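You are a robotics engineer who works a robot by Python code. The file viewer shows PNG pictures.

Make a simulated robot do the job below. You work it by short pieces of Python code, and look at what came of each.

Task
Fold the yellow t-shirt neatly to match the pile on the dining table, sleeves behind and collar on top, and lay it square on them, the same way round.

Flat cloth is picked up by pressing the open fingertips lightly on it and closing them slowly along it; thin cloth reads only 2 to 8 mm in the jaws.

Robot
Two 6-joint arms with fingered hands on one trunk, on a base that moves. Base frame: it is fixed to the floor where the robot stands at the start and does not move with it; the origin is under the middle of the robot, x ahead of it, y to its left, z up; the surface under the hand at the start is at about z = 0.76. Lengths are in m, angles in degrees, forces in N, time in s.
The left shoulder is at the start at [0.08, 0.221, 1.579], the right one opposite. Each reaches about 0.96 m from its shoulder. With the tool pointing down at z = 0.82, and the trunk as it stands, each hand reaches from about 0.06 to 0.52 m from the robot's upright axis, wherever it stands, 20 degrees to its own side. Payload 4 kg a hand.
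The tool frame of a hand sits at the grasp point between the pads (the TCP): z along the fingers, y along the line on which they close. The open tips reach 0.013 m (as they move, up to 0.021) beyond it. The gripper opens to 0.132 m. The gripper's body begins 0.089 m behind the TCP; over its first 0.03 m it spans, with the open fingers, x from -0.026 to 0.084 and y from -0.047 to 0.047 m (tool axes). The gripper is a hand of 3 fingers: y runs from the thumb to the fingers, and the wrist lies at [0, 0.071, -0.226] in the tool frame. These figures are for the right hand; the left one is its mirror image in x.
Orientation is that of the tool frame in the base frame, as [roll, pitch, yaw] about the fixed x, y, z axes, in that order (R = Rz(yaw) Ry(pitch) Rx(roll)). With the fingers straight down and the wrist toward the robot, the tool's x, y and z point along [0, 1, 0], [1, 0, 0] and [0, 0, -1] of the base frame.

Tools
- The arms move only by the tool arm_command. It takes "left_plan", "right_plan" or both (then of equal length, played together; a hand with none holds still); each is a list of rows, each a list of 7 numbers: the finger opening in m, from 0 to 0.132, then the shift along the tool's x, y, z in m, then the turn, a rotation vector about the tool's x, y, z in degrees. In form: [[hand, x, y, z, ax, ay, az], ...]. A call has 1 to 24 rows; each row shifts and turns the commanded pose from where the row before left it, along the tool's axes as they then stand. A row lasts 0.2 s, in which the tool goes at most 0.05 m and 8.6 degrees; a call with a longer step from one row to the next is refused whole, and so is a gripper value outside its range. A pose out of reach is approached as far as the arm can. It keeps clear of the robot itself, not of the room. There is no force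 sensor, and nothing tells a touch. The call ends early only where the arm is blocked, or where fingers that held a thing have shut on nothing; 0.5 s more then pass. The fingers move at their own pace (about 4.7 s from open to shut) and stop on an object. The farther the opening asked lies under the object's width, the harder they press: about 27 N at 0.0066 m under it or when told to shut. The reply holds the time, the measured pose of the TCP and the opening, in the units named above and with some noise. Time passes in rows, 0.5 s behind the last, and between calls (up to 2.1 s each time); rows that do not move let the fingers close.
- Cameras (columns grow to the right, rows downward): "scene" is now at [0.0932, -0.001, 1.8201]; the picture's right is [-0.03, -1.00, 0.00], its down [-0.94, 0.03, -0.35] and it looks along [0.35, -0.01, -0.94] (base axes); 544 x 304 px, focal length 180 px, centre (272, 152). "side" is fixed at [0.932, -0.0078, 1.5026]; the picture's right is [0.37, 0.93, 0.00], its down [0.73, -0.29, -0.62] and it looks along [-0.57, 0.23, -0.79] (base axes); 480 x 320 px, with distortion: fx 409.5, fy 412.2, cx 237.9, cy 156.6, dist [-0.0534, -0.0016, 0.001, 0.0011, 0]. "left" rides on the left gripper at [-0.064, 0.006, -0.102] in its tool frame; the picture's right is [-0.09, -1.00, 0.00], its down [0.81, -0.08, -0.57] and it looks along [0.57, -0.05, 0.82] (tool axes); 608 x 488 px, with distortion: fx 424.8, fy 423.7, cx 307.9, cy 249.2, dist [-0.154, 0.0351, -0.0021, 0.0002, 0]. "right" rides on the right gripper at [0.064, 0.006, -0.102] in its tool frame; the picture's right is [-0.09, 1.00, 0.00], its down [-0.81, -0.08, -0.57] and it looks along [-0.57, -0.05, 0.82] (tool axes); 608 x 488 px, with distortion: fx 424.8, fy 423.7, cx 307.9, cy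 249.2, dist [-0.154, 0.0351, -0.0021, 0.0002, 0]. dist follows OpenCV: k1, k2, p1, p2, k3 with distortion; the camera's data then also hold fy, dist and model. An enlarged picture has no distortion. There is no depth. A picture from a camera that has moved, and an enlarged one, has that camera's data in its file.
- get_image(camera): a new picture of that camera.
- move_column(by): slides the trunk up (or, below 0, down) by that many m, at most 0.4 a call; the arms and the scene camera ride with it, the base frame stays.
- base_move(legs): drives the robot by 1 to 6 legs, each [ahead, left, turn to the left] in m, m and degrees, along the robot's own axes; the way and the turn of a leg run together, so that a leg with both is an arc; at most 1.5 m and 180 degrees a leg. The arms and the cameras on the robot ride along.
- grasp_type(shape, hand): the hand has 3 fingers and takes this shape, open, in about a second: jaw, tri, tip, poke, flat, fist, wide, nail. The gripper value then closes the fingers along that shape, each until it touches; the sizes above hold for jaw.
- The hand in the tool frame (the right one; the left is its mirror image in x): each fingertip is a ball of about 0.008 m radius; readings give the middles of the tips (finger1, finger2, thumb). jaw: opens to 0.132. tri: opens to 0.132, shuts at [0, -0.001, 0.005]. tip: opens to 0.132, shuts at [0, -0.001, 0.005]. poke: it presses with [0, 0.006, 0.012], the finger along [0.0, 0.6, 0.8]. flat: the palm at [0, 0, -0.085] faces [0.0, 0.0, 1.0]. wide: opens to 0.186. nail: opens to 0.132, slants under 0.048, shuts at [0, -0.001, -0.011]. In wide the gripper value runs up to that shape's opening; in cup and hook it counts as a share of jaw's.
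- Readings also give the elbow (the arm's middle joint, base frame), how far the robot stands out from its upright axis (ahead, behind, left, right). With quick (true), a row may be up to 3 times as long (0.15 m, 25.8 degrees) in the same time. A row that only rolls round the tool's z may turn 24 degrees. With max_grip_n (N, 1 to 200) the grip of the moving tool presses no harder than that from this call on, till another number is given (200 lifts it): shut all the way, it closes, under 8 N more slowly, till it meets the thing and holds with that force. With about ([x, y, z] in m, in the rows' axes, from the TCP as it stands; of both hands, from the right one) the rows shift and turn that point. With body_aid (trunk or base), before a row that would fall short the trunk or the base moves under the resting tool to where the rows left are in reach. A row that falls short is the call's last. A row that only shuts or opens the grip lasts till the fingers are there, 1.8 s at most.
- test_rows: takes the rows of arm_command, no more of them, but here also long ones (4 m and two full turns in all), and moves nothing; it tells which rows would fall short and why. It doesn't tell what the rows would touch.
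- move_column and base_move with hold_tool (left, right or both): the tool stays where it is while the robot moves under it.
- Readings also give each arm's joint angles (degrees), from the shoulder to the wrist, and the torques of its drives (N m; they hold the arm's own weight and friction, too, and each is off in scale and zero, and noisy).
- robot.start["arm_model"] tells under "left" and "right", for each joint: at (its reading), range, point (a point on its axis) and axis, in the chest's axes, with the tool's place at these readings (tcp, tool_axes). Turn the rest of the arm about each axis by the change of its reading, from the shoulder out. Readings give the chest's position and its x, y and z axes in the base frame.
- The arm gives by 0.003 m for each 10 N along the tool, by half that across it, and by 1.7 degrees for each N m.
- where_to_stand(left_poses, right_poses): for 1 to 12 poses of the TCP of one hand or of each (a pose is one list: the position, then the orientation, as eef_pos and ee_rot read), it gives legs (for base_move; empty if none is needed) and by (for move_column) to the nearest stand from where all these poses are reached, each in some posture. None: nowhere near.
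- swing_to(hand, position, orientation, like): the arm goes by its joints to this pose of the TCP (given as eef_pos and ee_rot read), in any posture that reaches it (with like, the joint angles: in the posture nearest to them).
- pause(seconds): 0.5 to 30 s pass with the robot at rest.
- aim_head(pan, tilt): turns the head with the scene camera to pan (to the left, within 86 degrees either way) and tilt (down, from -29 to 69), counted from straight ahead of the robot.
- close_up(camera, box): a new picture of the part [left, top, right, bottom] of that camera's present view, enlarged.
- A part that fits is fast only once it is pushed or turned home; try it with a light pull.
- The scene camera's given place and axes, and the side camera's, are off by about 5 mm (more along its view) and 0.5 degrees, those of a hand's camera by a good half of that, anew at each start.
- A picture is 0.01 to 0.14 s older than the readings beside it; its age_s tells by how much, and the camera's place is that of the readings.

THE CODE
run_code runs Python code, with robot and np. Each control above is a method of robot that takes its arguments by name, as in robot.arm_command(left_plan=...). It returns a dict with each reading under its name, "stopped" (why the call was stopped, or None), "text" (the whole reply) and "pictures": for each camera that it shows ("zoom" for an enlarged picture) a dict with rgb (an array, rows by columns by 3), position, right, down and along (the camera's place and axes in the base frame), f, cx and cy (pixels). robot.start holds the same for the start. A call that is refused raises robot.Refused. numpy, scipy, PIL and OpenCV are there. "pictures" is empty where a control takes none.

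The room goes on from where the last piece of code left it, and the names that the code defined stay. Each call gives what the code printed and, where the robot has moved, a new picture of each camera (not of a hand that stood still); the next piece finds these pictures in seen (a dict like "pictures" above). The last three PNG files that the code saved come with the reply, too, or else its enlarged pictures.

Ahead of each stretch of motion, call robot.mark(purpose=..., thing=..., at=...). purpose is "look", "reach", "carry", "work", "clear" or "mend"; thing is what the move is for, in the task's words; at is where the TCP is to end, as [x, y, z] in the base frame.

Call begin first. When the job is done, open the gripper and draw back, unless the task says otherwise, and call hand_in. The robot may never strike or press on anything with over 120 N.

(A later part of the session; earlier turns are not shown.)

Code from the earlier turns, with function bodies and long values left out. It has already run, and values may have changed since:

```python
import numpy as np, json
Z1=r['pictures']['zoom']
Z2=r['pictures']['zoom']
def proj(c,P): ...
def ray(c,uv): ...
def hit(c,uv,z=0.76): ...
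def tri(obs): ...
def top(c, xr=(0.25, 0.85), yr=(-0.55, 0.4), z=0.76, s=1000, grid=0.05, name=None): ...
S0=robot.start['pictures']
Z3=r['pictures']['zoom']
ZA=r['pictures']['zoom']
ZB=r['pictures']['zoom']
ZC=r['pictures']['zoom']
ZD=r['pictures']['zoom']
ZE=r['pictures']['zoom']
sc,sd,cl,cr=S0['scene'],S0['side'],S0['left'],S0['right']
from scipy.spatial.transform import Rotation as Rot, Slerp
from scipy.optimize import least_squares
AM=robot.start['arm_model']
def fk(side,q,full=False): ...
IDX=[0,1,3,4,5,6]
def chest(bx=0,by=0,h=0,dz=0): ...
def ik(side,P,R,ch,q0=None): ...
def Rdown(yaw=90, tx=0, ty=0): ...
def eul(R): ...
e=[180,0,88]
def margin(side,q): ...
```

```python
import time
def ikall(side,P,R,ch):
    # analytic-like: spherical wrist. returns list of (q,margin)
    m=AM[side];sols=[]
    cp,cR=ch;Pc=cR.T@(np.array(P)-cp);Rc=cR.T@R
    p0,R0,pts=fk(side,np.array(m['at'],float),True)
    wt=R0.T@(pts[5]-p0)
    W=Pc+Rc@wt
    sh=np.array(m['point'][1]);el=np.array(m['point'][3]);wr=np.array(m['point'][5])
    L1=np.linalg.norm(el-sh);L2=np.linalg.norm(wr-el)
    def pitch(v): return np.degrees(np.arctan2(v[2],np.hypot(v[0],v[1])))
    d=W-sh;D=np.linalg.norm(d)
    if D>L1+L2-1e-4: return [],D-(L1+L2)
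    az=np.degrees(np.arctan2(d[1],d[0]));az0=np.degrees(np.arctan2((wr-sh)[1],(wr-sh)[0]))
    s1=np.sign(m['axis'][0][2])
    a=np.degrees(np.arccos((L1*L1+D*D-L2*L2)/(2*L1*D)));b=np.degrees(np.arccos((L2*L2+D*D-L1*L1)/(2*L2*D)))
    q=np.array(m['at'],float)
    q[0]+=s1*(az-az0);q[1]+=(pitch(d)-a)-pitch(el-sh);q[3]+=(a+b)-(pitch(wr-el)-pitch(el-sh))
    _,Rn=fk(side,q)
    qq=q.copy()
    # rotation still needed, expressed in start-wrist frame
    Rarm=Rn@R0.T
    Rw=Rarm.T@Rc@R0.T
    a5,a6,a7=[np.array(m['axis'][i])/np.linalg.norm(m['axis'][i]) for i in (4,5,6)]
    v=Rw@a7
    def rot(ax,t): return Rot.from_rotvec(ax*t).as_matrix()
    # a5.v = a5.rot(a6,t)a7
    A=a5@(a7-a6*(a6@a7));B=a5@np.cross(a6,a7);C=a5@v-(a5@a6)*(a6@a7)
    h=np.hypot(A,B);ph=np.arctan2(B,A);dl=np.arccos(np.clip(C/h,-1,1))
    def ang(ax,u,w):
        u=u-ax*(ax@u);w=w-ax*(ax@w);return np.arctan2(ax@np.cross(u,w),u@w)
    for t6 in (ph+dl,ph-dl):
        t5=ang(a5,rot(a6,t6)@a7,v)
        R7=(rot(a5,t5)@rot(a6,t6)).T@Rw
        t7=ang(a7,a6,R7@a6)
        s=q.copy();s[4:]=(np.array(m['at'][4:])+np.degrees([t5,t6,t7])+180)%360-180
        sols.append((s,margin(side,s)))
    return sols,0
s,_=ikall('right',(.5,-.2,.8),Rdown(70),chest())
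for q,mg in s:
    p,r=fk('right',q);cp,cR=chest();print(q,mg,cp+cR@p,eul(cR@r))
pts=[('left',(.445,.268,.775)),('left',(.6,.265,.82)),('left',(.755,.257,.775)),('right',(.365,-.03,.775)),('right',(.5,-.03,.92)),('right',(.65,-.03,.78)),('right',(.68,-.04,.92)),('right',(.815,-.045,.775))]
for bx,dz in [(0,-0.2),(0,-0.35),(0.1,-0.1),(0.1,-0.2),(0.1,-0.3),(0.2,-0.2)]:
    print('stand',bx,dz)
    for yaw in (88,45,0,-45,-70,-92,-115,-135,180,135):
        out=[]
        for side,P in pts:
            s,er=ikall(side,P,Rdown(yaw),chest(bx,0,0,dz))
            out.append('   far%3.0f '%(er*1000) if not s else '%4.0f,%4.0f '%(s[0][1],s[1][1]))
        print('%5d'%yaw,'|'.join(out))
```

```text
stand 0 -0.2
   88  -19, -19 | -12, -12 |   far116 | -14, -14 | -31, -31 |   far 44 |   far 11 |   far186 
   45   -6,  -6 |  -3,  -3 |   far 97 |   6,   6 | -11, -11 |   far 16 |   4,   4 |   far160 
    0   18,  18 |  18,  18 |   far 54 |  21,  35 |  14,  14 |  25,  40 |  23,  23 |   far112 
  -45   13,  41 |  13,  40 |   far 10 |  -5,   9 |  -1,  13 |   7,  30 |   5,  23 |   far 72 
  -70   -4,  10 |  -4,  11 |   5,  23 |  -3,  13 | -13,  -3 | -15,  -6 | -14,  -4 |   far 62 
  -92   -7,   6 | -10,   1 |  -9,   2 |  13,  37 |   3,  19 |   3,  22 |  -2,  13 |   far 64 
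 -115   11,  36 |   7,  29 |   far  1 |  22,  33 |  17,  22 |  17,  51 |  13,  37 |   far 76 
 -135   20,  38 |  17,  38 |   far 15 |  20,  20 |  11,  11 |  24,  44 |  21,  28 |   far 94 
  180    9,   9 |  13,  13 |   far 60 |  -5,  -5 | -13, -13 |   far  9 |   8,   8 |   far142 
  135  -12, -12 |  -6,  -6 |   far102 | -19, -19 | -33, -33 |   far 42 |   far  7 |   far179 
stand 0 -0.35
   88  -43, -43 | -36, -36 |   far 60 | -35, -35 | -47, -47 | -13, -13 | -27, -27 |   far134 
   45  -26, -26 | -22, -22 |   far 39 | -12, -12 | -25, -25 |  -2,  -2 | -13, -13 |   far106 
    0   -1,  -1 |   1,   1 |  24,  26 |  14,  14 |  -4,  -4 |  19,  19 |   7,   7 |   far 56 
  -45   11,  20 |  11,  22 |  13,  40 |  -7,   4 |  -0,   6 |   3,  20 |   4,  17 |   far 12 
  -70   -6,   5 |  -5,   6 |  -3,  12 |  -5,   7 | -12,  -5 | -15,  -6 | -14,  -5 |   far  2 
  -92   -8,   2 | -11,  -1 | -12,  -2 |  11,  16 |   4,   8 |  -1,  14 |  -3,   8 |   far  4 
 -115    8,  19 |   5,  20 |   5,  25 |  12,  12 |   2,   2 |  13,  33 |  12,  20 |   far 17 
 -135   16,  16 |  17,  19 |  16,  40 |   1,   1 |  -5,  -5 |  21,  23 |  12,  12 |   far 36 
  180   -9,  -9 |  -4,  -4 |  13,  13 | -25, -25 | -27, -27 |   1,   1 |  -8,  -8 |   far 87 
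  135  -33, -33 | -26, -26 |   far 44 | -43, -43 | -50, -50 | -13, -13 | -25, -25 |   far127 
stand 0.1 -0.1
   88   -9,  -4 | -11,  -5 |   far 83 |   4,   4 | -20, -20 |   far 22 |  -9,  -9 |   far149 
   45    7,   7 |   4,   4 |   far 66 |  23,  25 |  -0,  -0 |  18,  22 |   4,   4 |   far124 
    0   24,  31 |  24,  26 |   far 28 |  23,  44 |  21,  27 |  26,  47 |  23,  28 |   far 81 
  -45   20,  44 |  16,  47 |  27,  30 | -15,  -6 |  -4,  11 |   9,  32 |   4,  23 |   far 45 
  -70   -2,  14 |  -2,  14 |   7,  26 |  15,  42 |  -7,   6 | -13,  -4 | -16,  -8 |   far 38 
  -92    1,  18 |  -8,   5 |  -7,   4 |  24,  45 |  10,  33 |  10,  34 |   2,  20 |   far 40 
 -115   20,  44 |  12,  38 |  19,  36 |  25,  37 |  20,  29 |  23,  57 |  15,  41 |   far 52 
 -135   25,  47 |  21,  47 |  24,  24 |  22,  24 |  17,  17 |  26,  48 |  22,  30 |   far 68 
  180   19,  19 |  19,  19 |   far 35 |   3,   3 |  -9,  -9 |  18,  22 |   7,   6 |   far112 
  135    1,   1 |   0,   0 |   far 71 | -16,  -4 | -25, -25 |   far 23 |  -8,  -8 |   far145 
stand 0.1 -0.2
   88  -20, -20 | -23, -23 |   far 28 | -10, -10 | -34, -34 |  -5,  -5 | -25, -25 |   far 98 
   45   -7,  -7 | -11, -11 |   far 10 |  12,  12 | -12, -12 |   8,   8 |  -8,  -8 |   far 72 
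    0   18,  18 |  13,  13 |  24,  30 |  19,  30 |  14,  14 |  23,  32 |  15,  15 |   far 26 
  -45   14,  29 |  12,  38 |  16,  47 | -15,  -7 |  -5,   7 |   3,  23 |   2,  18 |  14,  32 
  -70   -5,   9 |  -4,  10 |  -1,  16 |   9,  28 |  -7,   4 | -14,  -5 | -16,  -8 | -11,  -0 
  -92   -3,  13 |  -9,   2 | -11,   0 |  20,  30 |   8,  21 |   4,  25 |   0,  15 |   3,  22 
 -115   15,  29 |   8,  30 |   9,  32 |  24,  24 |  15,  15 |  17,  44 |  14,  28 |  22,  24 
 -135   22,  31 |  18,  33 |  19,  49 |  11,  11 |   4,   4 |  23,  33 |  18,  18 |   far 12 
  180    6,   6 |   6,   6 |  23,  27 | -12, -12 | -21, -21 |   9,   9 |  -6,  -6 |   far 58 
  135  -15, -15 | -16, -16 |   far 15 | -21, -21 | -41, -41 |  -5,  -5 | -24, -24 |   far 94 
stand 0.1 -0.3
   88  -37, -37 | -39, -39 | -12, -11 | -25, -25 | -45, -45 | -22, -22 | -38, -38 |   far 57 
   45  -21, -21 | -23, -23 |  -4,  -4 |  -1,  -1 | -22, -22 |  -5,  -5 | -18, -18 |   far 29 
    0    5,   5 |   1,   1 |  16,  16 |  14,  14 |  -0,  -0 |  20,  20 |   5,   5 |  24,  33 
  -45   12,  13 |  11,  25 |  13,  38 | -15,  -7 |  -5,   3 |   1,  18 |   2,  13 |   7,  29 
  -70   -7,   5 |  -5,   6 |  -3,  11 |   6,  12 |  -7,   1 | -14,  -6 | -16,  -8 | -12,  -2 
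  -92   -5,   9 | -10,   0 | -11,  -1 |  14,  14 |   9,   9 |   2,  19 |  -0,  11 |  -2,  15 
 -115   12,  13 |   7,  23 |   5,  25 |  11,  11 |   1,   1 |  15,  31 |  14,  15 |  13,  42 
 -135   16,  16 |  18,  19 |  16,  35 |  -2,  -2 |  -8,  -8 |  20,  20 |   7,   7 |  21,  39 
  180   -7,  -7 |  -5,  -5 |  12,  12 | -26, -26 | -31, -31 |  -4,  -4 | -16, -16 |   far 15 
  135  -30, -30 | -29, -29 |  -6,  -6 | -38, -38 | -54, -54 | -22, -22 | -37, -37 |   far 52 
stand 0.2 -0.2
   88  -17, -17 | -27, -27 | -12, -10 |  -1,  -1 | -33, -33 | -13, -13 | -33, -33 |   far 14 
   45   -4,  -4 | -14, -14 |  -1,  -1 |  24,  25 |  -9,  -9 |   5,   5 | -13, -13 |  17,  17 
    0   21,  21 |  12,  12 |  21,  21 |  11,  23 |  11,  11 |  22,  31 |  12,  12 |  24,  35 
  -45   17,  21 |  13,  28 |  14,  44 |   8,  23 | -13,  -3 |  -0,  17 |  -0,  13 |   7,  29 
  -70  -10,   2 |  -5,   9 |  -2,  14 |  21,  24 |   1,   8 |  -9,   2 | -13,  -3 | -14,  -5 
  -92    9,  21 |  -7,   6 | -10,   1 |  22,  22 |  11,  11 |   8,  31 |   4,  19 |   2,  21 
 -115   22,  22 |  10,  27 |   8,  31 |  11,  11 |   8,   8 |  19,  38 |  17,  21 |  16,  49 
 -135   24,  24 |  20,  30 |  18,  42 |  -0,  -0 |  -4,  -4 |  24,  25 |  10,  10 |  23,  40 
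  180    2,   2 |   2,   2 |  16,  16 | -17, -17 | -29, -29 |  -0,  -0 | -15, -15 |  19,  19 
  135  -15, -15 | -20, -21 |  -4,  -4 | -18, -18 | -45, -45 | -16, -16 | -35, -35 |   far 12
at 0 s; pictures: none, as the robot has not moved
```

```python
ST=robot.start
def pose_of(r,side): return np.array(r[side+'_eef_pos'],float),Rot.from_euler('xyz',r[side+'_ee_rot'],degrees=True).as_matrix()
def chest_of(r): return np.array(r['chest position']),Rot.from_matrix(np.array(r['chest axes']).T).as_matrix()
cmd={s:pose_of(ST,s) for s in ('left','right')}
grip={'left':0.132,'right':0.132}
last=ST
def torows(start,path):
    P,R=start;rows=[]
    for p,r,g in path:
        d=R.T@(np.array(p)-P);w=Rot.from_matrix(R.T@r).as_rotvec(degrees=True)
        rows.append([float(g)]+[float(x) for x in d]+[float(x) for x in w]);P,R=np.array(p),r
    return rows
def steps(rows):
    a=np.array(rows);return round(np.linalg.norm(a[:,1:4],axis=1).max(),4),round(np.linalg.norm(a[:,4:],axis=1).max(),2)
def show(r):
    print('t',r['t'],'stopped',r['stopped'],'base',r['robot x, y, heading'],'chest',r['chest position'])
    for s in ('left','right'):
        p,R=pose_of(r,s)
        print(s,p,r[s+'_ee_rot'],'open',r[s+'_opening'],'err mm',np.round((p-cmd[s][0])*1000,1),'deg',np.round(Rot.from_matrix(R@cmd[s][1].T).as_rotvec(degrees=True),1))
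        print('   q',r[s+'_joint angles'],'tq',r[s+'_joint torques'],'tips',r[s+'_fingertips'])
def go(L=None,R=None,verbose=True,**kw):
    global last
    a={}
    if L: a['left_plan']=torows(cmd['left'],L)
    if R: a['right_plan']=torows(cmd['right'],R)
    r=robot.arm_command(**a,**kw)
    for s,p in (('left',L),('right',R)):
        if p: cmd[s]=(np.array(p[-1][0]),p[-1][1]);grip[s]=p[-1][2]
    last=r
    if verbose: show(r)
    if r['stopped']: print(r['text'])
    return r
def resync(r):
    global last
    last=r
    for s in ('left','right'): cmd[s]=pose_of(r,s)
def qof(side,P,R,ch):
    s,er=ikall(side,P,R,ch)
    if not s: return None,-er*1000
    q=[x for x in s if x[0][5]<0][0]
    return q
def check(side,path,ch,every=1):
    for i,(p,r,g) in enumerate(path):
        if i%every==0 or i==len(path)-1:
            q,m=qof(side,p,r,ch);print(side[0],i,np.round(p,3),None if q is None else np.round(q[IDX]),round(m,1))
def test(L,R,ch=None,start=None):
    # test rows; ch = other stand to emulate
    c0=chest_of(last);a={}
    for s,p in (('left',L),('right',R)):
        if p:
            if ch is not None:
                p=[(c0[0]+c0[1]@ch[1].T@(np.array(x)-ch[0]),c0[1]@ch[1].T@r,g) for x,r,g in p]
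            a[s+'_plan']=torows(cmd[s],p)
    print(robot.test_rows(**a)['text'])
def jpath(side,q0,q1,n,g,ch,ease=0.0):
    out=[]
    for i in range(1,n+1):
        t=i/n;t=(1-ease)*t+ease*(3*t*t-2*t**3)
        p,r=fk(side,q0+(q1-q0)*t);out.append((ch[0]+ch[1]@p,ch[1]@r,g))
    return out
O=np.array([0.6005,0.2825]);U=np.array([0.9994,-0.034]);V=np.array([-0.034,-0.9994])
def uv(u,v,z): return np.r_[O+U*u+V*v,z]
def touv(p): d=np.array(p[:2])-O;return np.array([d@U,d@V])
for n,p in [('tip',(215,41)),('cuff under',(338,62)),('armpit',(330,105))]: print(n,hit(ZD,p,0.764),touv(hit(ZD,p,0.764)))
for n,p in [('tip',(486,576)),('cuff under',(376,512)),('armpit',(393,471)),('far tip',(474,52)),('far cuff',(380,100)),('far armpit',(395,135)),('hem n',(91,473)),('hem f',(119,140)),('col n',(606,350)),('col f',(600,239))]: 
    h=hit(Z3,np.array(p)/2,0.764);print(n,h,touv(h))
DZ=-0.26
ch0=chest_of(ST)
tgt={'left':(uv(-0.150,0.022,0.85-DZ),Rdown(260)),'right':(np.array([0.36,-0.04,0.85-DZ]),Rdown(268))}
P1={}
for s in tgt:
    q1,m=qof(s,*tgt[s],ch0);q0=np.array(ST[s+'_joint angles'],float);print(s,q0,q1,m)
    P1[s]=jpath(s,q0,q1,24,0.036,ch0);P1[s][-1]=(tgt[s][0],tgt[s][1],0.036)
    print(steps(torows(cmd[s],P1[s])));check(s,P1[s],ch0,4)
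test(P1['left'],P1['right'])
```

```text
tip [ 0.3326 -0.0412  0.764 ] [-0.2568  0.3326]
cuff under [0.3897 0.0457 0.764 ] [-0.2026  0.2439]
armpit [0.4269 0.0287 0.764 ] [-0.1648  0.2596]
tip [ 0.3342 -0.054   0.764 ] [-0.2547  0.3453]
cuff under [0.3927 0.037  0.764 ] [-0.1993  0.2524]
armpit [0.4288 0.0217 0.764 ] [-0.1627  0.2665]
far tip [ 0.8556 -0.0673  0.764 ] [0.2669 0.3409]
far cuff [0.8037 0.0257 0.764 ] [0.2118 0.2497]
far armpit [0.7642 0.0122 0.764 ] [0.1727 0.2646]
hem n [0.4358 0.2817 0.764 ] [-0.1646  0.0064]
hem f [0.7674 0.2747 0.764 ] [0.1671 0.0022]
col n [ 0.5356 -0.1709  0.764 ] [-0.0494  0.4553]
col f [ 0.6467 -0.1743  0.764 ] [0.0617 0.4549]
left [   8.4   46.5    0.    20.6   -5.6 -106.5   -8.1] [ 10.7491  -7.5596   0.     126.6756  13.3219 -81.2388 161.7421] 10.257924665966812
(np.float64(0.0233), np.float64(7.98))
l 0 [0.611 0.319 0.951] [   8.   44.   25.   -5. -105.   -1.] 9.6
l 4 [0.628 0.355 0.955] [   9.   35.   43.   -2. -101.   27.] 13.8
l 8 [0.611 0.378 0.976] [  9.  26.  60.   1. -97.  56.] 18.0
l 12 [0.571 0.378 1.002] [ 10.  17.  78.   5. -93.  84.] 22.2
l 16 [0.523 0.354 1.03 ] [ 10.   8.  96.   8. -89. 112.] 26.4
l 20 [0.478 0.309 1.068] [ 10.  -1. 113.  11. -84. 141.] 30.6
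l 23 [0.45  0.266 1.11 ] [ 11.  -8. 127.  13. -81. 162.] 10.3
right [  -8.3   47.3    0.    28.     5.8 -114.7    8.7] [ -41.1009  -11.8692    0.      130.6147  -26.0767  -87.5263 -143.1587] 16.385282263968207
(np.float64(0.0217), np.float64(7.95))
r 0 [ 0.629 -0.112  0.998] [ -10.   45.   32.    4. -114.    2.] 1.4
r 4 [ 0.619 -0.042  0.988] [ -15.   35.   49.   -1. -109.  -23.] 6.0
r 8 [0.577 0.012 0.995] [ -21.   25.   66.   -6. -105.  -48.] 10.5
r 12 [0.513 0.037 1.011] [ -26.   15.   84.  -11. -100.  -74.] 15.0
r 16 [0.445 0.031 1.034] [-31.   5. 101. -17. -95. -99.] 19.6
r 20 [ 0.39  -0.003  1.07 ] [ -37.   -5.  118.  -22.  -91. -124.] 24.1
r 23 [ 0.36 -0.04  1.11] [ -41.  -12.  131.  -26.  -88. -143.] 16.4
every row is in reach
left fingertips at the last pose, as now bent (base frame): [[0.378, 0.29, 1.104], [0.374, 0.266, 1.104], [0.523, 0.252, 1.106]]
right fingertips at the last pose, as now bent (base frame): [[0.285, -0.05, 1.104], [0.285, -0.026, 1.104], [0.434, -0.043, 1.105]]
at 0 s; pictures: scene, side
```

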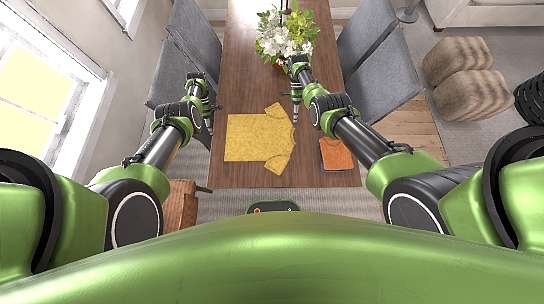

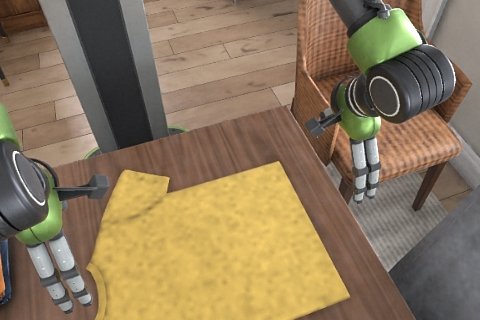

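```python
def sm(t,e=1.0): return (1-e)*t+e*(3*t*t-2*t**3)
def Ry(a): return Rot.from_euler('y',a,degrees=True).as_matrix()
def Rx(a): return Rot.from_euler('x',a,degrees=True).as_matrix()
def Rz(a): return Rot.from_euler('z',a,degrees=True).as_matrix()
P1={}
for s,y1,lean in (('left',260,6),('right',268,12)):
    p0=cmd[s][0];p1=tgt[s][0];path=[]
    for i in range(1,25):
        t=i/24;a=sm(t,0.15);b=sm(t,0.7)
        p=p0+(p1-p0)*b;p[2]=p0[2]+(p1[2]-p0[2])*b**1.5
        path.append((p,Ry(-lean*np.sin(np.pi*t))@Rdown(90+(y1-90)*a),0.036))
    P1[s]=path;print(steps(torows(cmd[s],path)));check(s,path,ch0,3)
test(P1['left'],P1['right'])
chN=(ch0[0]+[0,0,DZ],ch0[1])
for s,y,pp in (('left',260,[((.45,.266,.78),0),((.51,.264,.83),10),((.56,.262,.79),25),((.6,.262,.79),25)]),('right',268,[((.36,-.04,.78),0),((.5,-.045,.90),10),((.64,-.05,.79),25),((.68,-.05,.79),15)])):
    check(s,[(np.array(p),Ry(l)@Rdown(y),0) for p,l in pp],chN)
```

```text
(np.float64(0.0131), np.float64(7.61))
l 0 [0.603 0.308 0.96 ] [   9.   44.   27.   -2. -110.   -3.] 5.0
l 3 [0.589 0.305 0.965] [  12.   34.   46.   11. -116.   15.] -0.7
l 6 [0.569 0.299 0.977] [  14.   25.   63.   24. -116.   37.] -1.4
l 9 [0.545 0.292 0.996] [  16.   16.   79.   36. -112.   60.] 2.8
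l 12 [0.519 0.285 1.022] [  18.    8.   94.   42. -104.   82.] 10.6
l 15 [0.494 0.278 1.051] [ 18.   1. 107.  41. -95. 104.] 19.8
l 18 [0.472 0.272 1.079] [ 17.  -4. 117.  35. -87. 126.] 28.0
l 21 [0.456 0.267 1.101] [ 14.  -7. 124.  23. -82. 148.] 22.7
l 23 [0.45  0.266 1.11 ] [ 11.  -8. 127.  13. -81. 162.] 10.3
(np.float64(0.0171), np.float64(7.97))
r 0 [ 0.626 -0.129  1.009] [  -9.   44.   35.    2. -118.    3.] -2.9
r 3 [ 0.602 -0.122  1.012] [ -13.   33.   57.  -12. -122.  -16.] -7.3
r 6 [ 0.567 -0.11   1.02 ] [ -18.   22.   75.  -26. -121.  -38.] -6.3
r 9 [ 0.525 -0.096  1.033] [ -25.   13.   90.  -38. -117.  -58.] -1.5
r 12 [ 0.48  -0.08   1.051] [ -31.    4.  102.  -45. -110.  -76.] 5.3
r 15 [ 0.436 -0.066  1.071] [ -38.   -3.  113.  -47. -102.  -94.] 12.6
r 18 [ 0.398 -0.053  1.089] [ -42.   -8.  122.  -44.  -96. -112.] 19.3
r 21 [ 0.37  -0.044  1.104] [ -43.  -11.  128.  -35.  -90. -130.] 18.9
r 23 [ 0.36 -0.04  1.11] [ -41.  -12.  131.  -26.  -88. -143.] 16.4
left hand would fall short: row 5, 6, 7, 8, 9 (row 5: joint 5 at its end (1 is at the shoulder); short by 0.009 m and 7.0 degrees; another posture of the arm reaches the last pose; with body_aid the robot looks for a place from which the rows are in reach)
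right hand would fall short: row 1, 2, 3, 4, 5, 6, 7, 8, 9, 10, 11, 12, 14 (row 1: joint 5 at its end (1 is at the shoulder); short by 0.005 m and 5.0 degrees; another posture of the arm reaches the last pose; with body_aid the robot looks for a place from which the rows are in reach)
left fingertips at the last pose, as now bent (base frame): [[0.378, 0.29, 1.104], [0.374, 0.266, 1.104], [0.523, 0.252, 1.106]]
right fingertips at the last pose, as now bent (base frame): [[0.284, -0.05, 1.105], [0.285, -0.026, 1.105], [0.434, -0.043, 1.106]]
l 0 [0.45  0.266 0.78 ] [ 11. -11. 117.  14. -69. 159.] 13.4
l 1 [0.51  0.264 0.83 ] [  8.   6. 109.  10. -87. 165.] 7.2
l 2 [0.56  0.262 0.79 ] [  6.  22.  81.   8. -89. 166.] 5.6
l 3 [0.6   0.262 0.79 ] [  6.  28.  71.   8. -85. 166.] 5.7
r 0 [ 0.36 -0.04  0.78] [ -41.  -15.  121.  -27.  -76. -137.] 25.8
r 1 [ 0.5   -0.045  0.9  ] [ -25.   14.  112.  -13.  -98. -159.] 13.2
r 2 [ 0.64 -0.05  0.79] [ -16.   41.   50.   -6.  -76. -161.] 10.7
r 3 [ 0.68 -0.05  0.79] [ -16.   41.   50.   -9.  -67. -160.] 11.8
at 0 s; pictures: scene, side
```

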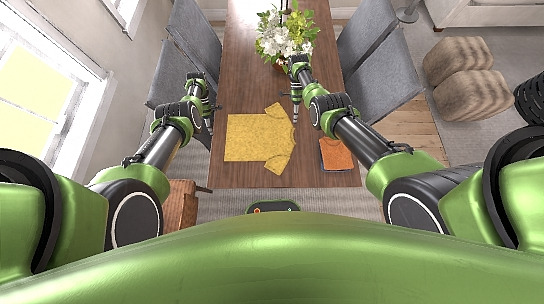

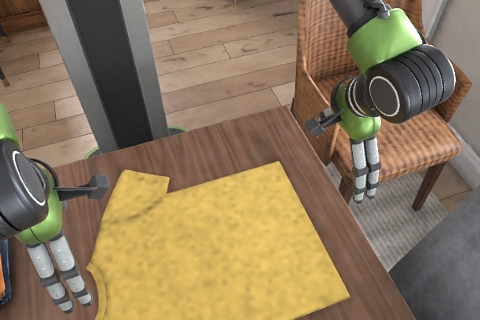

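```python
tgt={'left':(uv(-0.150,0.022,0.855),Rdown(260)),'right':(np.array([0.36,-0.04,0.855]),Rdown(268))}
P1={}
for s in tgt:
    q1,m=qof(s,*tgt[s],ch0);q0=np.array(ST[s+'_joint angles'],float)
    jp=jpath(s,q0,q1,24,0.036,ch0,ease=0.1);path=[]
    p0=cmd[s][0];p1=tgt[s][0]
    for i,(p,r,g) in enumerate(jp):
        b=sm((i+1)/24,0.5);pl=p0+(p1-p0)*b
        path.append((0.25*p+0.75*pl,r,g))
    path[-1]=(p1,tgt[s][1],0.036);P1[s]=path
    print(steps(torows(cmd[s],path)));check(s,path,ch0,3)
test(P1['left'],P1['right'])
```

```text
(np.float64(0.0106), np.float64(8.05))
l 0 [0.603 0.31  0.954] [   8.   40.   34.   -4. -110.   -2.] 4.9
l 3 [0.592 0.311 0.939] [   7.   29.   51.   -0. -108.   18.] 7.5
l 6 [0.575 0.311 0.923] [  5.  21.  61.   3. -99.  40.] 15.6
l 9 [0.552 0.309 0.907] [  4.  15.  66.   6. -89.  63.] 26.3
l 12 [0.526 0.303 0.891] [  3.  10.  70.   8. -77.  84.] 37.7
l 15 [0.499 0.295 0.877] [  3.   5.  74.  10. -66. 105.] 48.9
l 18 [0.476 0.284 0.865] [  5.   0.  78.  13. -56. 124.] 48.3
l 21 [0.458 0.273 0.857] [  8.  -5.  82.  17. -46. 139.] 32.7
l 23 [0.45  0.266 0.855] [ 11.  -8.  84.  21. -39. 147.] 24.7
(np.float64(0.0172), np.float64(8.29))
r 0 [ 0.624 -0.126  1.001] [  -9.   42.   37.    4. -117.    3.] -1.8
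r 3 [ 0.602 -0.109  0.98 ] [ -11.   31.   55.   -2. -115.  -15.] -0.1
r 6 [ 0.569 -0.091  0.957] [ -13.   21.   67.   -8. -108.  -34.] 6.8
r 9 [ 0.53  -0.074  0.933] [-15.  13.  74. -13. -98. -53.] 16.7
r 12 [ 0.486 -0.059  0.91 ] [-19.   6.  79. -17. -87. -71.] 28.1
r 15 [ 0.443 -0.049  0.889] [-24.  -0.  83. -20. -75. -87.] 39.7
r 18 [ 0.405 -0.042  0.871] [ -30.   -5.   85.  -25.  -64. -101.] 50.5
r 21 [ 0.374 -0.04   0.859] [ -36.  -10.   87.  -31.  -55. -113.] 56.2
r 23 [ 0.36  -0.04   0.855] [ -41.  -12.   88.  -35.  -49. -120.] 52.2
right hand would fall short: row 1, 2, 3 (row 1: joint 5 at its end (1 is at the shoulder); short by 0.006 m and 3.0 degrees; another posture of the arm reaches the last pose; with body_aid the robot looks for a place from which the rows are in reach)
left fingertips at the last pose, as now bent (base frame): [[0.378, 0.29, 0.849], [0.374, 0.266, 0.849], [0.523, 0.252, 0.85]]
right fingertips at the last pose, as now bent (base frame): [[0.285, -0.05, 0.849], [0.285, -0.026, 0.849], [0.434, -0.043, 0.851]]
at 0 s; pictures: scene, side
```

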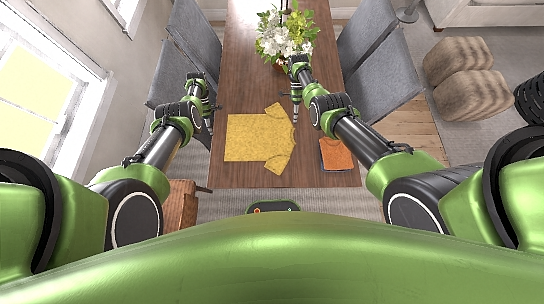

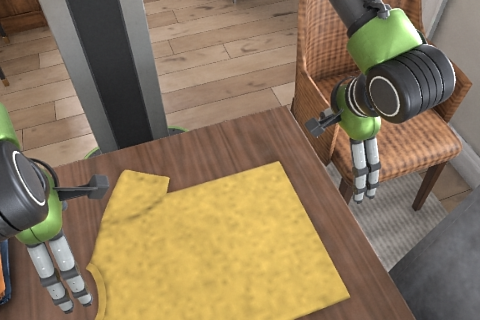

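```python
def blendpath(s,P,R,n,g,ch,q0=None,w=0.25,e=0.1,hold=0.5):
    q1,m=qof(s,P,R,ch)
    if q0 is None: q0=np.array(last[s+'_joint angles'],float)
    jp=jpath(s,q0,q1,n,g,ch,ease=e);path=[];p0=cmd[s][0]
    for i,(p,r,g_) in enumerate(jp):
        t=(i+1)/n;pl=p0+(P-p0)*sm(t,0.5);ww=1-(1-w)*sm(min(1,t/hold))
        path.append((ww*p+(1-ww)*pl,r,g))
    path[-1]=(np.array(P),R,g);return path
P1={s:blendpath(s,*tgt[s],24,0.036,ch0) for s in tgt}
for s in P1: print(steps(torows(cmd[s],P1[s])),min(qof(s,p,r,ch0)[1] for p,r,g in P1[s]))
t=robot.test_rows(left_plan=torows(cmd['left'],P1['left']),right_plan=torows(cmd['right'],P1['right']))['text'];print(t)
if t.startswith('every'):
    robot.mark(purpose='reach',thing='yellow t-shirt, near hem corner and near sleeve',at=[0.36,-0.04,0.855])
    r=go(P1['left'],P1['right']); print(r['pictures'].keys())
```

```text
(np.float64(0.0181), np.float64(8.05)) 10.874687670351662
(np.float64(0.0245), np.float64(8.29)) 2.6766491953464424
every row is in reach
left fingertips at the last pose, as now bent (base frame): [[0.379, 0.29, 0.849], [0.374, 0.266, 0.849], [0.523, 0.252, 0.851]]
right fingertips at the last pose, as now bent (base frame): [[0.284, -0.05, 0.849], [0.285, -0.026, 0.849], [0.434, -0.043, 0.851]]
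t 6.0 stopped None base [-0.0007, 0.0025, -0.0] chest [0.0016, 0.0004, 1.587]
left [0.4494 0.265  0.8543] [-179.9, -0.2, -100.0] open 0.0365 err mm [-0.4 -0.6 -0.7] deg [-0.2 -0.1  0. ]
   q [10.8, -8.0, 0.0, 82.1, 22.1, -38.0, 146.2] tq [0.49, 8.32, 0.07, 5.91, 0.31, 0.08, -0.39] tips [[-0.0124, 0.0257, 0.0049], [0.0117, 0.0256, 0.0046], [0.0004, -0.0272, 0.0039]]
right [ 0.3586 -0.0406  0.8546] [-179.9, 0.1, -92.1] open 0.0358 err mm [-1.4 -0.6 -0.4] deg [ 0.1 -0.1 -0.1]
   q [-41.4, -12.3, 0.0, 86.0, -36.3, -48.4, -118.0] tq [-2.29, 3.8, -0.15, 7.69, -0.41, 0.33, -0.05] tips [[0.0116, 0.0265, 0.005], [-0.0121, 0.0261, 0.0053], [0.0, -0.0264, 0.0036]]
dict_keys([])
at 6 s; pictures: scene, right, left, side
```

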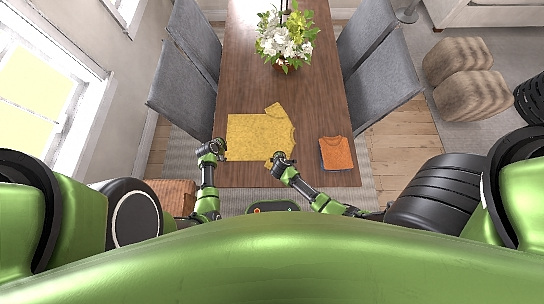

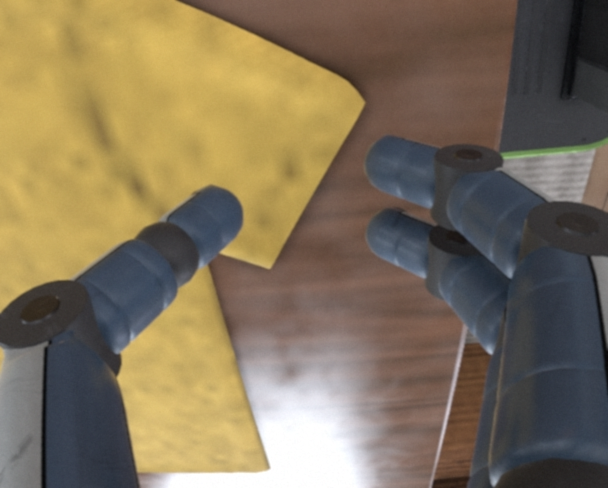

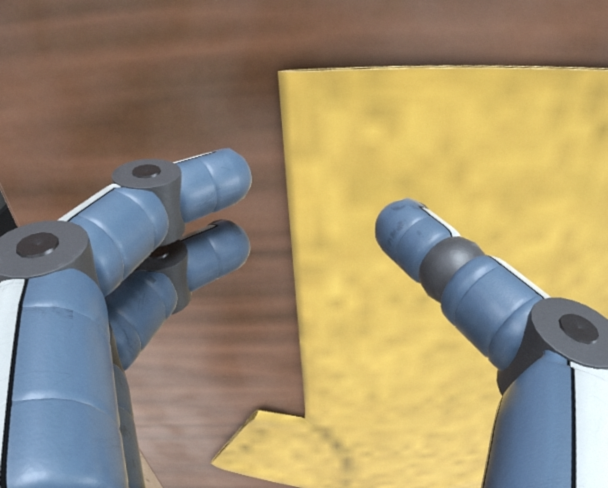

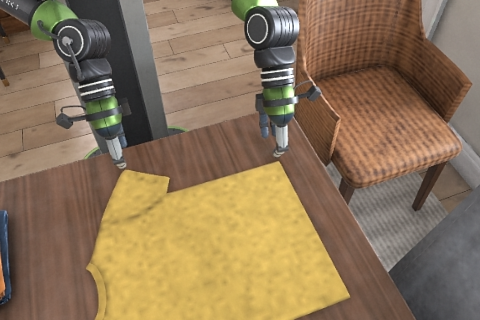

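```python
S1=dict(seen); R1=last
Y0=robot.close_up(camera='scene',box=[310,128,364,178])['pictures']['zoom']
Y1=robot.close_up(camera='left',box=[170,40,450,280])['pictures']['zoom']
Y2=robot.close_up(camera='right',box=[180,60,460,290])['pictures']['zoom']
print('hem near',tri([(ZE,(391,311)),(S1['left'],(279,71)),(S1['right'],(268,469))]))
print('hem near LL',tri([(ZE,(391,311)),(S1['left'],(279,71))]))
print('cuff',tri([(S1['left'],(258,410)),(S1['right'],(271,268))]))
print('tip',tri([(S1['left'],(211,464)),(S1['right'],(365,101))]))
def tipsW(r,s):
    p,R=pose_of(r,s);return p+np.array(r[s+'_fingertips'])@R.T
print(proj(Y1,tipsW(R1,'left')),proj(Y2,tipsW(R1,'right')))
```

```text
hem near (array([0.4362, 0.2885, 0.7611]), [array([-19.3,  -7.5]), array([-4. ,  1.8]), array([1.8, 2.4])])
hem near LL (array([0.4378, 0.2895, 0.7699]), [array([-8.1,  6.2]), array([-1.9,  3.5])])
cuff (array([0.3901, 0.0407, 0.763 ]), [array([-1.7, -0.1]), array([-2.3, -0.2])])
tip (array([ 0.331 , -0.0481,  0.7633]), [array([-1.1,  0.1]), array([-2.1, -0.4])])
[[131.014  276.0128]
 [134.9329 416.9086]
 [479.7504 385.9669]] [[453.1743 255.2458]
 [445.9314 397.604 ]
 [ 84.3759 363.1111]]
at 6 s; pictures: 025_zoom.png, 026_zoom.png, 027_zoom.png
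```

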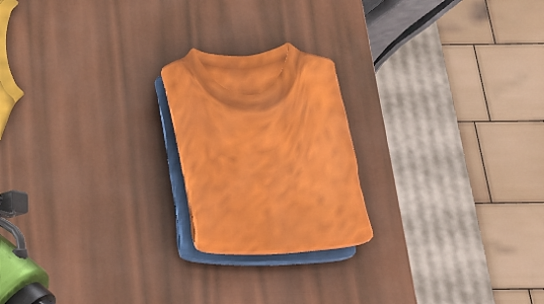

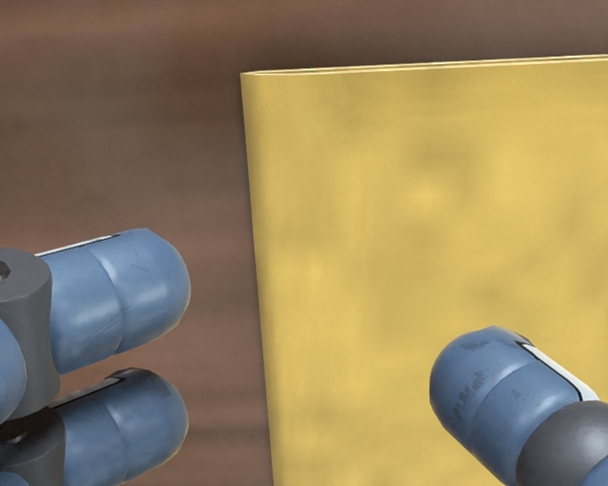

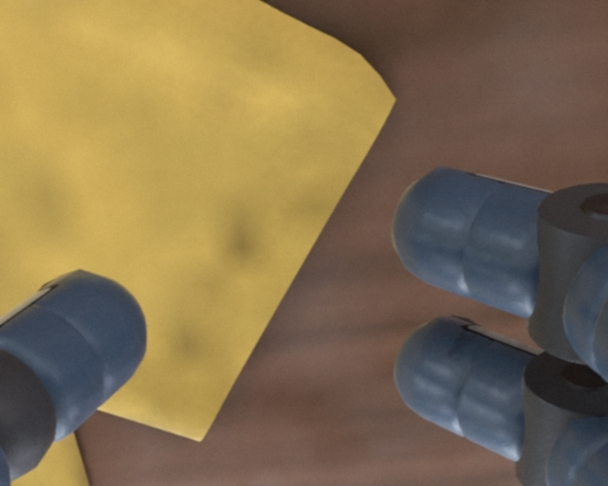

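```python
CAL={k:np.zeros(6) for k in ('scene','side','left','right')}
def corr(c,name,cal=None):
    x=(CAL if cal is None else cal)[name]
    B=np.stack([c['right'],c['down'],c['along']],1);B=Rot.from_matrix(B).as_matrix()
    B2=B@Rot.from_rotvec(x[3:]).as_matrix()
    d=dict(c);d['position']=c['position']+B@x[:3];d['right'],d['down'],d['along']=B2.T;return d
L1,Rr1=S1['left'],S1['right']
# name -> list of (camname, cam, uv, sigma px)
OBS={
 'hem_n':[('left',ZE,(391,311),3),('left',Y1,(241,74),2),('right',Rr1,(268,469),1),('side',sd,(279,161),.7),('scene',Z3,(45.5,236.5),1)],
 'hem_f':[('left',cl,(68,12),1),('side',sd,(349.5,297),.7),('scene',Z3,(59.5,70),1)],
 'col_n':[('right',ZB,(114,305),3),('side',ZC,(303,150),2),('scene',Z3,(303,175),1),('scene',Y0,(24,94),2)],
 'col_f':[('right',ZB,(494,284),3),('scene',Z3,(300,119.5),1)],
 'cuff_n':[('left',L1,(258,410),1),('right',Y2,(201,441),2),('side',ZD,(338,62),2),('scene',Z3,(188,256),1)],
 'tip_n':[('left',L1,(211,464),1),('right',Y2,(396,99),2),('side',ZD,(217,41),3),('scene',Z3,(242,288),1.5)],
 'pit_n':[('left',L1,(305,417),1),('side',ZD,(330,105),2),('scene',Z3,(196.5,235.5),1)],
 'tip_f':[('scene',Z3,(236,26),1)],'cuff_f':[('scene',Z3,(190,50),1)],'pit_f':[('scene',Z3,(197.5,67.5),1)],
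 'P_colL':[('right',ZA,(375,277),4),('scene',Y0,(193,48),2)],
 'P_colR':[('right',Z2,(523,321),3),('scene',Y0,(289,43),2)],
 'P_nearR':[('right',Z2,(122,412),6),('scene',Y0,(372,240),3)],
 'P_shL':[('right',ZA,(254,147),4),('scene',Y0,(161,70),3),('side',ZC,(42,247),3)],
 'B_shL':[('right',ZA,(255,82),4),('scene',Y0,(154,80),3),('side',ZC,(60,247),3)],
}
KN=[('left',Y1,uvp,P,2.5) for uvp,P in zip([(135,283),(139,417),(482,385)],tipsW(R1,'left'))]+[('right',Y2,uvp,P,2.5) for uvp,P in zip([(447,226),(443,368),(93,328)],tipsW(R1,'right'))]
def bundle():
    names=list(OBS);cams=list(CAL)
    x0=np.r_[np.zeros(24),0.762,np.concatenate([hit(OBS[n][0][1],OBS[n][0][2],0.79 if n[0]=='P' else 0.763) for n in names])]
    def f(x):
        cal={k:x[6*i:6*i+6] for i,k in enumerate(cams)};res=[]
        for k in cams:
            s=1 if k in('scene','side') else .6
            res+=list(cal[k]/(s*np.array([.004,.004,.006,.006,.006,.006])))
        for j,n in enumerate(names):
            P=x[25+3*j:28+3*j]
            for k,c,p,sg in OBS[n]: res+=list((proj(corr(c,k,cal),P)-p)/sg)
            if n[0].islower(): res.append((P[2]-x[24])/0.0007)
        for k,c,p,P,sg in KN: res+=list((proj(corr(c,k,cal),P)-p)/sg)
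        return np.array(res)
    s=least_squares(f,x0,x_scale=0.01)
    cov=np.linalg.inv(s.jac.T@s.jac);sd_=np.sqrt(np.diag(cov))
    for i,k in enumerate(cams): CAL[k]=s.x[6*i:6*i+6];print(k,CAL[k][:3]*1000,np.degrees(CAL[k][3:]))
    print('zc',s.x[24],sd_[24],'cost',2*s.cost,len(s.fun)-len(s.x))
    PT={n:s.x[25+3*j:28+3*j] for j,n in enumerate(names)}
    for j,n in enumerate(names): print(n,PT[n],np.round(sd_[25+3*j:28+3*j]*1000,1))
    return PT,s.x[24]
PT,ZC_=bundle()
top(corr(Y0,'scene'),xr=(0.3,0.65),yr=(-0.55,-0.25),z=0.79,s=2500,grid=0.025,name='b.png');
```

```text
scene [-2.0266  0.2444  2.0213] [-0.1534 -0.2758  0.6934]
side [ 0.3595 -2.7024 -0.8231] [-0.0118 -0.0356  0.1948]
left [ 0.2137 -0.6688 -0.2669] [-0.1962 -0.3972  0.0927]
right [-0.6487  4.4686 -3.7087] [-0.2109  0.2326 -0.0856]
zc 0.7662726350430069 0.0009103175174146261 cost 45.93796642043639 56
hem_n [0.4369 0.29   0.7663] [0.4 0.4 0.9]
hem_f [0.7667 0.277  0.7663] [0.9 0.7 1.1]
col_n [ 0.5304 -0.1629  0.7661] [0.9 0.8 1.1]
col_f [ 0.6376 -0.1661  0.7664] [1.  1.  1.1]
cuff_n [0.3898 0.0454 0.7667] [0.5 0.7 0.9]
tip_n [ 0.33   -0.044   0.7662] [0.5 0.6 1. ]
pit_n [0.4254 0.0301 0.7659] [0.8 1.1 1. ]
tip_f [ 0.8483 -0.061   0.7663] [2.7 2.3 1.1]
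cuff_f [0.7982 0.03   0.7663] [2.6 2.2 1.1]
pit_f [0.7587 0.0169 0.7663] [2.5 2.2 1.1]
P_colL [ 0.562  -0.3377  0.7931] [1.1 2.5 3.3]
P_colR [ 0.5636 -0.4383  0.7918] [1.5 3.2 3.4]
P_nearR [ 0.3503 -0.4803  0.7977] [2.6 3.6 4.2]
P_shL [ 0.5419 -0.3064  0.7865] [1.3 2.3 3.4]
B_shL [ 0.5398 -0.3023  0.7697] [1.4 2.3 3.6]
at 6 s; pictures: b.png
```

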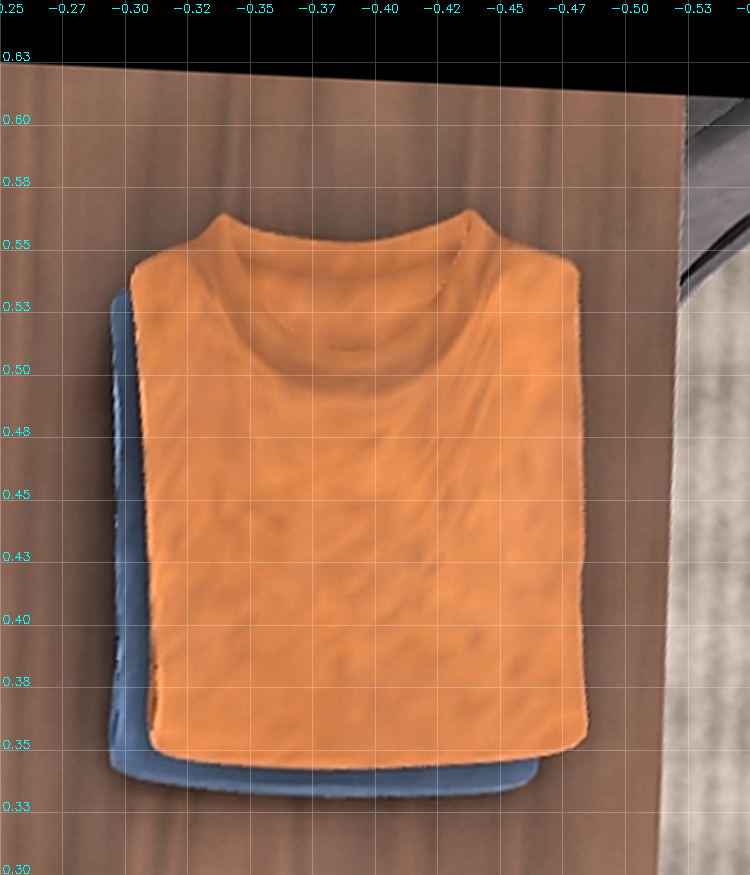

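```python
O=np.array([0.6018,0.2835]);U=np.array([0.9992,-0.0396]);V=np.array([-0.0396,-0.9992])
robot.mark(purpose='reach',thing='yellow t-shirt, near hem corner and near sleeve',at=[0.3615,-0.037,0.777])
r=robot.move_column(by=-0.26,hold_tool='both');show(r);resync(r)
def line(s,P,R=None,n=5,g=None,e=1.0,start=None):
    p0,R0=cmd[s] if start is None else start[:2];R=R0 if R is None else R;g=grip[s] if g is None else g
    w=Rot.from_matrix(R0.T@R).as_rotvec()
    return [(p0+(np.array(P)-p0)*sm(i/n,e),R0@Rot.from_rotvec(w*sm(i/n,e)).as_matrix(),g) for i in range(1,n+1)]
gL=uv(-0.145,0.022,0.785);gR=np.array([0.3615,-0.037,0.785])
r=go(line('left',gL,Rdown(260),5),line('right',gR,Rdown(268),5))
```

```text
t 10.8 stopped None base [-0.0007, 0.0025, -0.0] chest [0.0016, 0.0004, 1.3299]
left [0.4497 0.2652 0.8544] [-179.9, -0.2, -100.0] open 0.0365 err mm [-0.1 -0.4 -0.6] deg [-0.2 -0.1  0. ]
   q [10.8, -8.2, 0.0, 126.2, 13.6, -80.0, 161.5] tq [0.2, 7.12, 0.23, 6.14, 0.23, 0.08, -0.34] tips [[-0.0124, 0.0257, 0.0049], [0.0117, 0.0256, 0.0046], [0.0004, -0.0272, 0.0039]]
right [ 0.3586 -0.0408  0.8542] [-179.9, 0.1, -92.1] open 0.0358 err mm [-1.4 -0.8 -0.8] deg [ 0.1 -0.1 -0.1]
   q [-41.4, -12.8, 0.0, 130.3, -26.3, -86.4, -142.2] tq [-2.47, 4.5, 0.0, 8.44, -0.4, 0.33, -0.04] tips [[0.0116, 0.0265, 0.005], [-0.0121, 0.0261, 0.0053], [0.0, -0.0264, 0.0036]]
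t 12.2 stopped None base [-0.0007, 0.0025, -0.0] chest [0.0015, 0.0004, 1.3299]
left [0.456  0.2674 0.7851] [179.9, 0.2, -100.0] open 0.0365 err mm [-0.   0.1  0.1] deg [0.2 0.1 0. ]
   q [10.7, -10.1, 0.0, 116.0, 13.9, -68.3, 158.5] tq [-0.12, 7.2, -0.14, 5.89, 0.25, 0.13, -0.29] tips [[-0.0124, 0.0257, 0.0049], [0.0117, 0.0256, 0.0046], [0.0004, -0.0272, 0.0039]]
right [ 0.3615 -0.0365  0.7854] [-180.0, 0.0, -92.1] open 0.0358 err mm [0.  0.5 0.4] deg [-0.  -0.  -0.1]
   q [-41.7, -14.8, 0.0, 120.1, -27.3, -75.7, -136.5] tq [-1.94, 3.59, -0.01, 8.18, -0.4, 0.45, -0.06] tips [[0.0116, 0.0265, 0.005], [-0.0121, 0.0261, 0.0053], [0.0, -0.0264, 0.0036]]
at 12 s; pictures: scene, right, left, side
```

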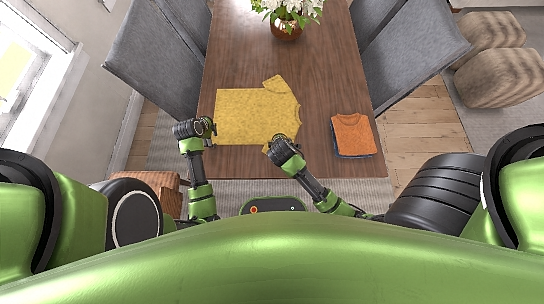

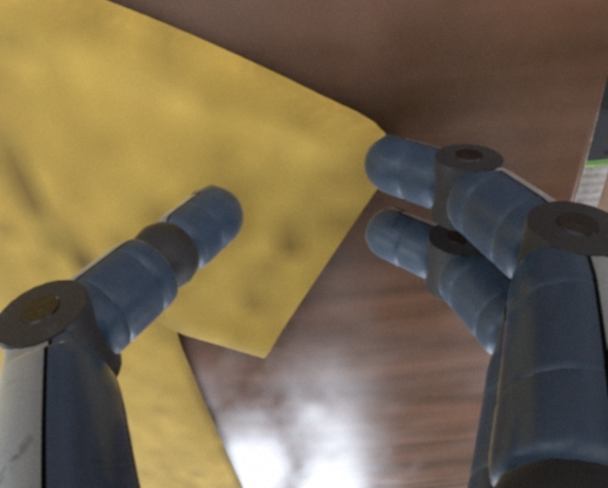

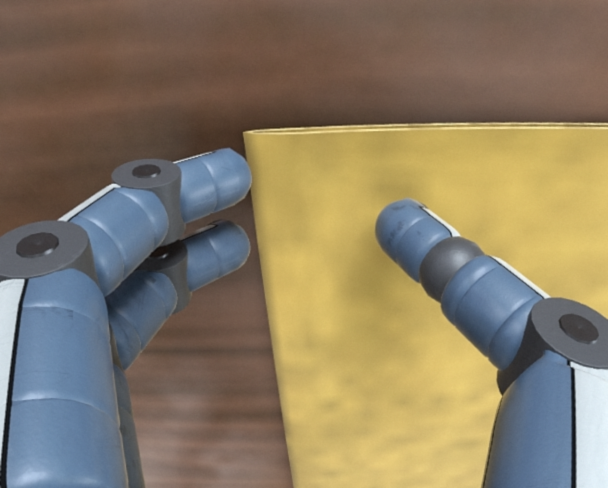

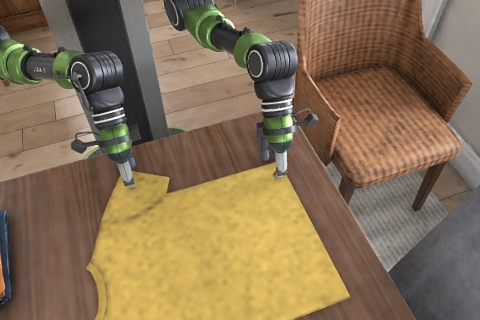

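```python
S2=dict(seen)
Y3=robot.close_up(camera='left',box=[170,90,450,300])['pictures']['zoom']
OBS['hem_n'].append(('left',S2['left'],(243.5,132),1))
OBS['cuff_n'].append(('right',S2['right'],(265,358),1))
PT,ZC_=bundle()
def fz(r,s):
    # vertical force estimate needs a baseline; returns jacobian rows of TCP z wrt joints
    q=np.array(r[s+'_joint angles'],float);J=[]
    for i in IDX:
        d=np.zeros(7);d[i]=.1;J.append((fk(s,q+d)[0]-fk(s,q-d)[0])/np.radians(.2))
    return np.array(J)
def force(r,r0,s):
    J=fz(r,s);dt=(np.array(r[s+'_joint torques'])-np.array(r0[s+'_joint torques']))[IDX]
    w=1/np.array([.4,.5,.4,.06,.06,.06])
    return np.round(-np.linalg.lstsq(J*w[:,None],dt*w,rcond=None)[0],1)
R2=last
```

```text
scene [-2.1679  0.2713  1.7342] [-0.1524 -0.274   0.7179]
side [ 0.4689 -2.599  -1.0947] [-0.0089 -0.0266  0.2186]
left [ 0.2328 -0.5516 -0.1253] [-0.1666 -0.4354  0.0851]
right [-0.6284  4.3584 -3.3152] [-0.2262  0.2236 -0.0448]
zc 0.7661984160890548 0.00079792009653452 cost 52.67264665483849 60
hem_n [0.4371 0.2902 0.7659] [0.3 0.3 0.8]
hem_f [0.7669 0.277  0.7662] [0.9 0.7 1. ]
col_n [ 0.5305 -0.1629  0.7661] [0.9 0.8 1. ]
col_f [ 0.6376 -0.1662  0.7663] [1.  1.  1.1]
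cuff_n [0.3897 0.0459 0.7669] [0.4 0.6 0.7]
tip_n [ 0.33   -0.0439  0.7661] [0.5 0.6 0.9]
pit_n [0.4253 0.0302 0.7658] [0.8 1.1 1. ]
tip_f [ 0.8485 -0.061   0.7662] [2.7 2.3 1.1]
cuff_f [0.7983 0.03   0.7662] [2.6 2.2 1.1]
pit_f [0.7588 0.0169 0.7662] [2.5 2.2 1.1]
P_colL [ 0.5619 -0.3378  0.793 ] [1.1 2.5 3.2]
P_colR [ 0.5634 -0.4384  0.7916] [1.5 3.1 3.4]
P_nearR [ 0.3501 -0.4804  0.7973] [2.6 3.6 4.2]
P_shL [ 0.5418 -0.3064  0.7864] [1.3 2.3 3.4]
B_shL [ 0.5398 -0.3023  0.7696] [1.4 2.3 3.6]
at 12 s; pictures: 031_zoom.png
```

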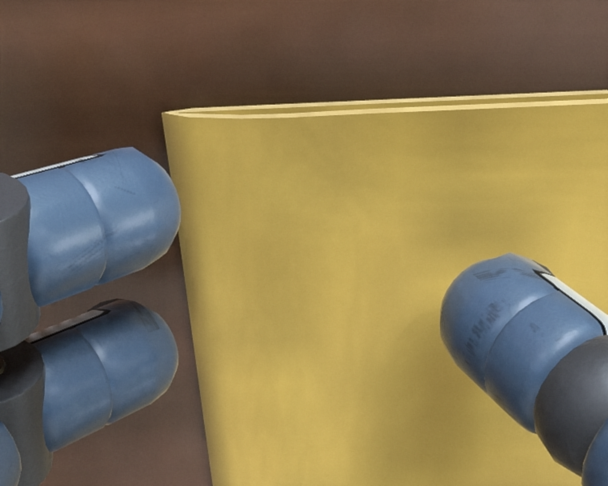

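```python
gL[2]=gR[2]=0.7762
r=go(line('left',gL,n=3),line('right',gR,n=3))
for s in ('left','right'): print(s,force(r,R2,s))
R3=r
```

```text
t 13.3 stopped None base [-0.0007, 0.0025, -0.0] chest [0.0014, 0.0003, 1.3299]
left [0.4559 0.2673 0.7765] [-180.0, 0.3, -100.0] open 0.0365 err mm [-0.1  0.   0.3] deg [ 0.3 -0.1 -0. ]
   q [10.7, -10.4, 0.0, 114.8, 14.1, -66.8, 158.1] tq [-0.61, 6.89, 0.08, 6.19, 0.14, 0.05, -0.13] tips [[-0.0124, 0.0257, 0.0049], [0.0117, 0.0256, 0.0046], [0.0004, -0.0272, 0.0039]]
right [ 0.3613 -0.0369  0.7765] [-180.0, 0.0, -92.1] open 0.0358 err mm [-0.2  0.1  0.3] deg [-0.  -0.  -0.1]
   q [-41.6, -15.1, 0.0, 118.8, -27.5, -74.3, -135.8] tq [-2.4, 3.02, 0.03, 8.19, -0.3, 0.35, -0.06] tips [[0.0116, 0.0265, 0.005], [-0.0121, 0.0261, 0.0053], [0.0, -0.0264, 0.0036]]
left [ 0.7 -0.1 -0.7]
right [ 0.7 -0.  -0.1]
at 13 s; pictures: scene, right, left, side
```

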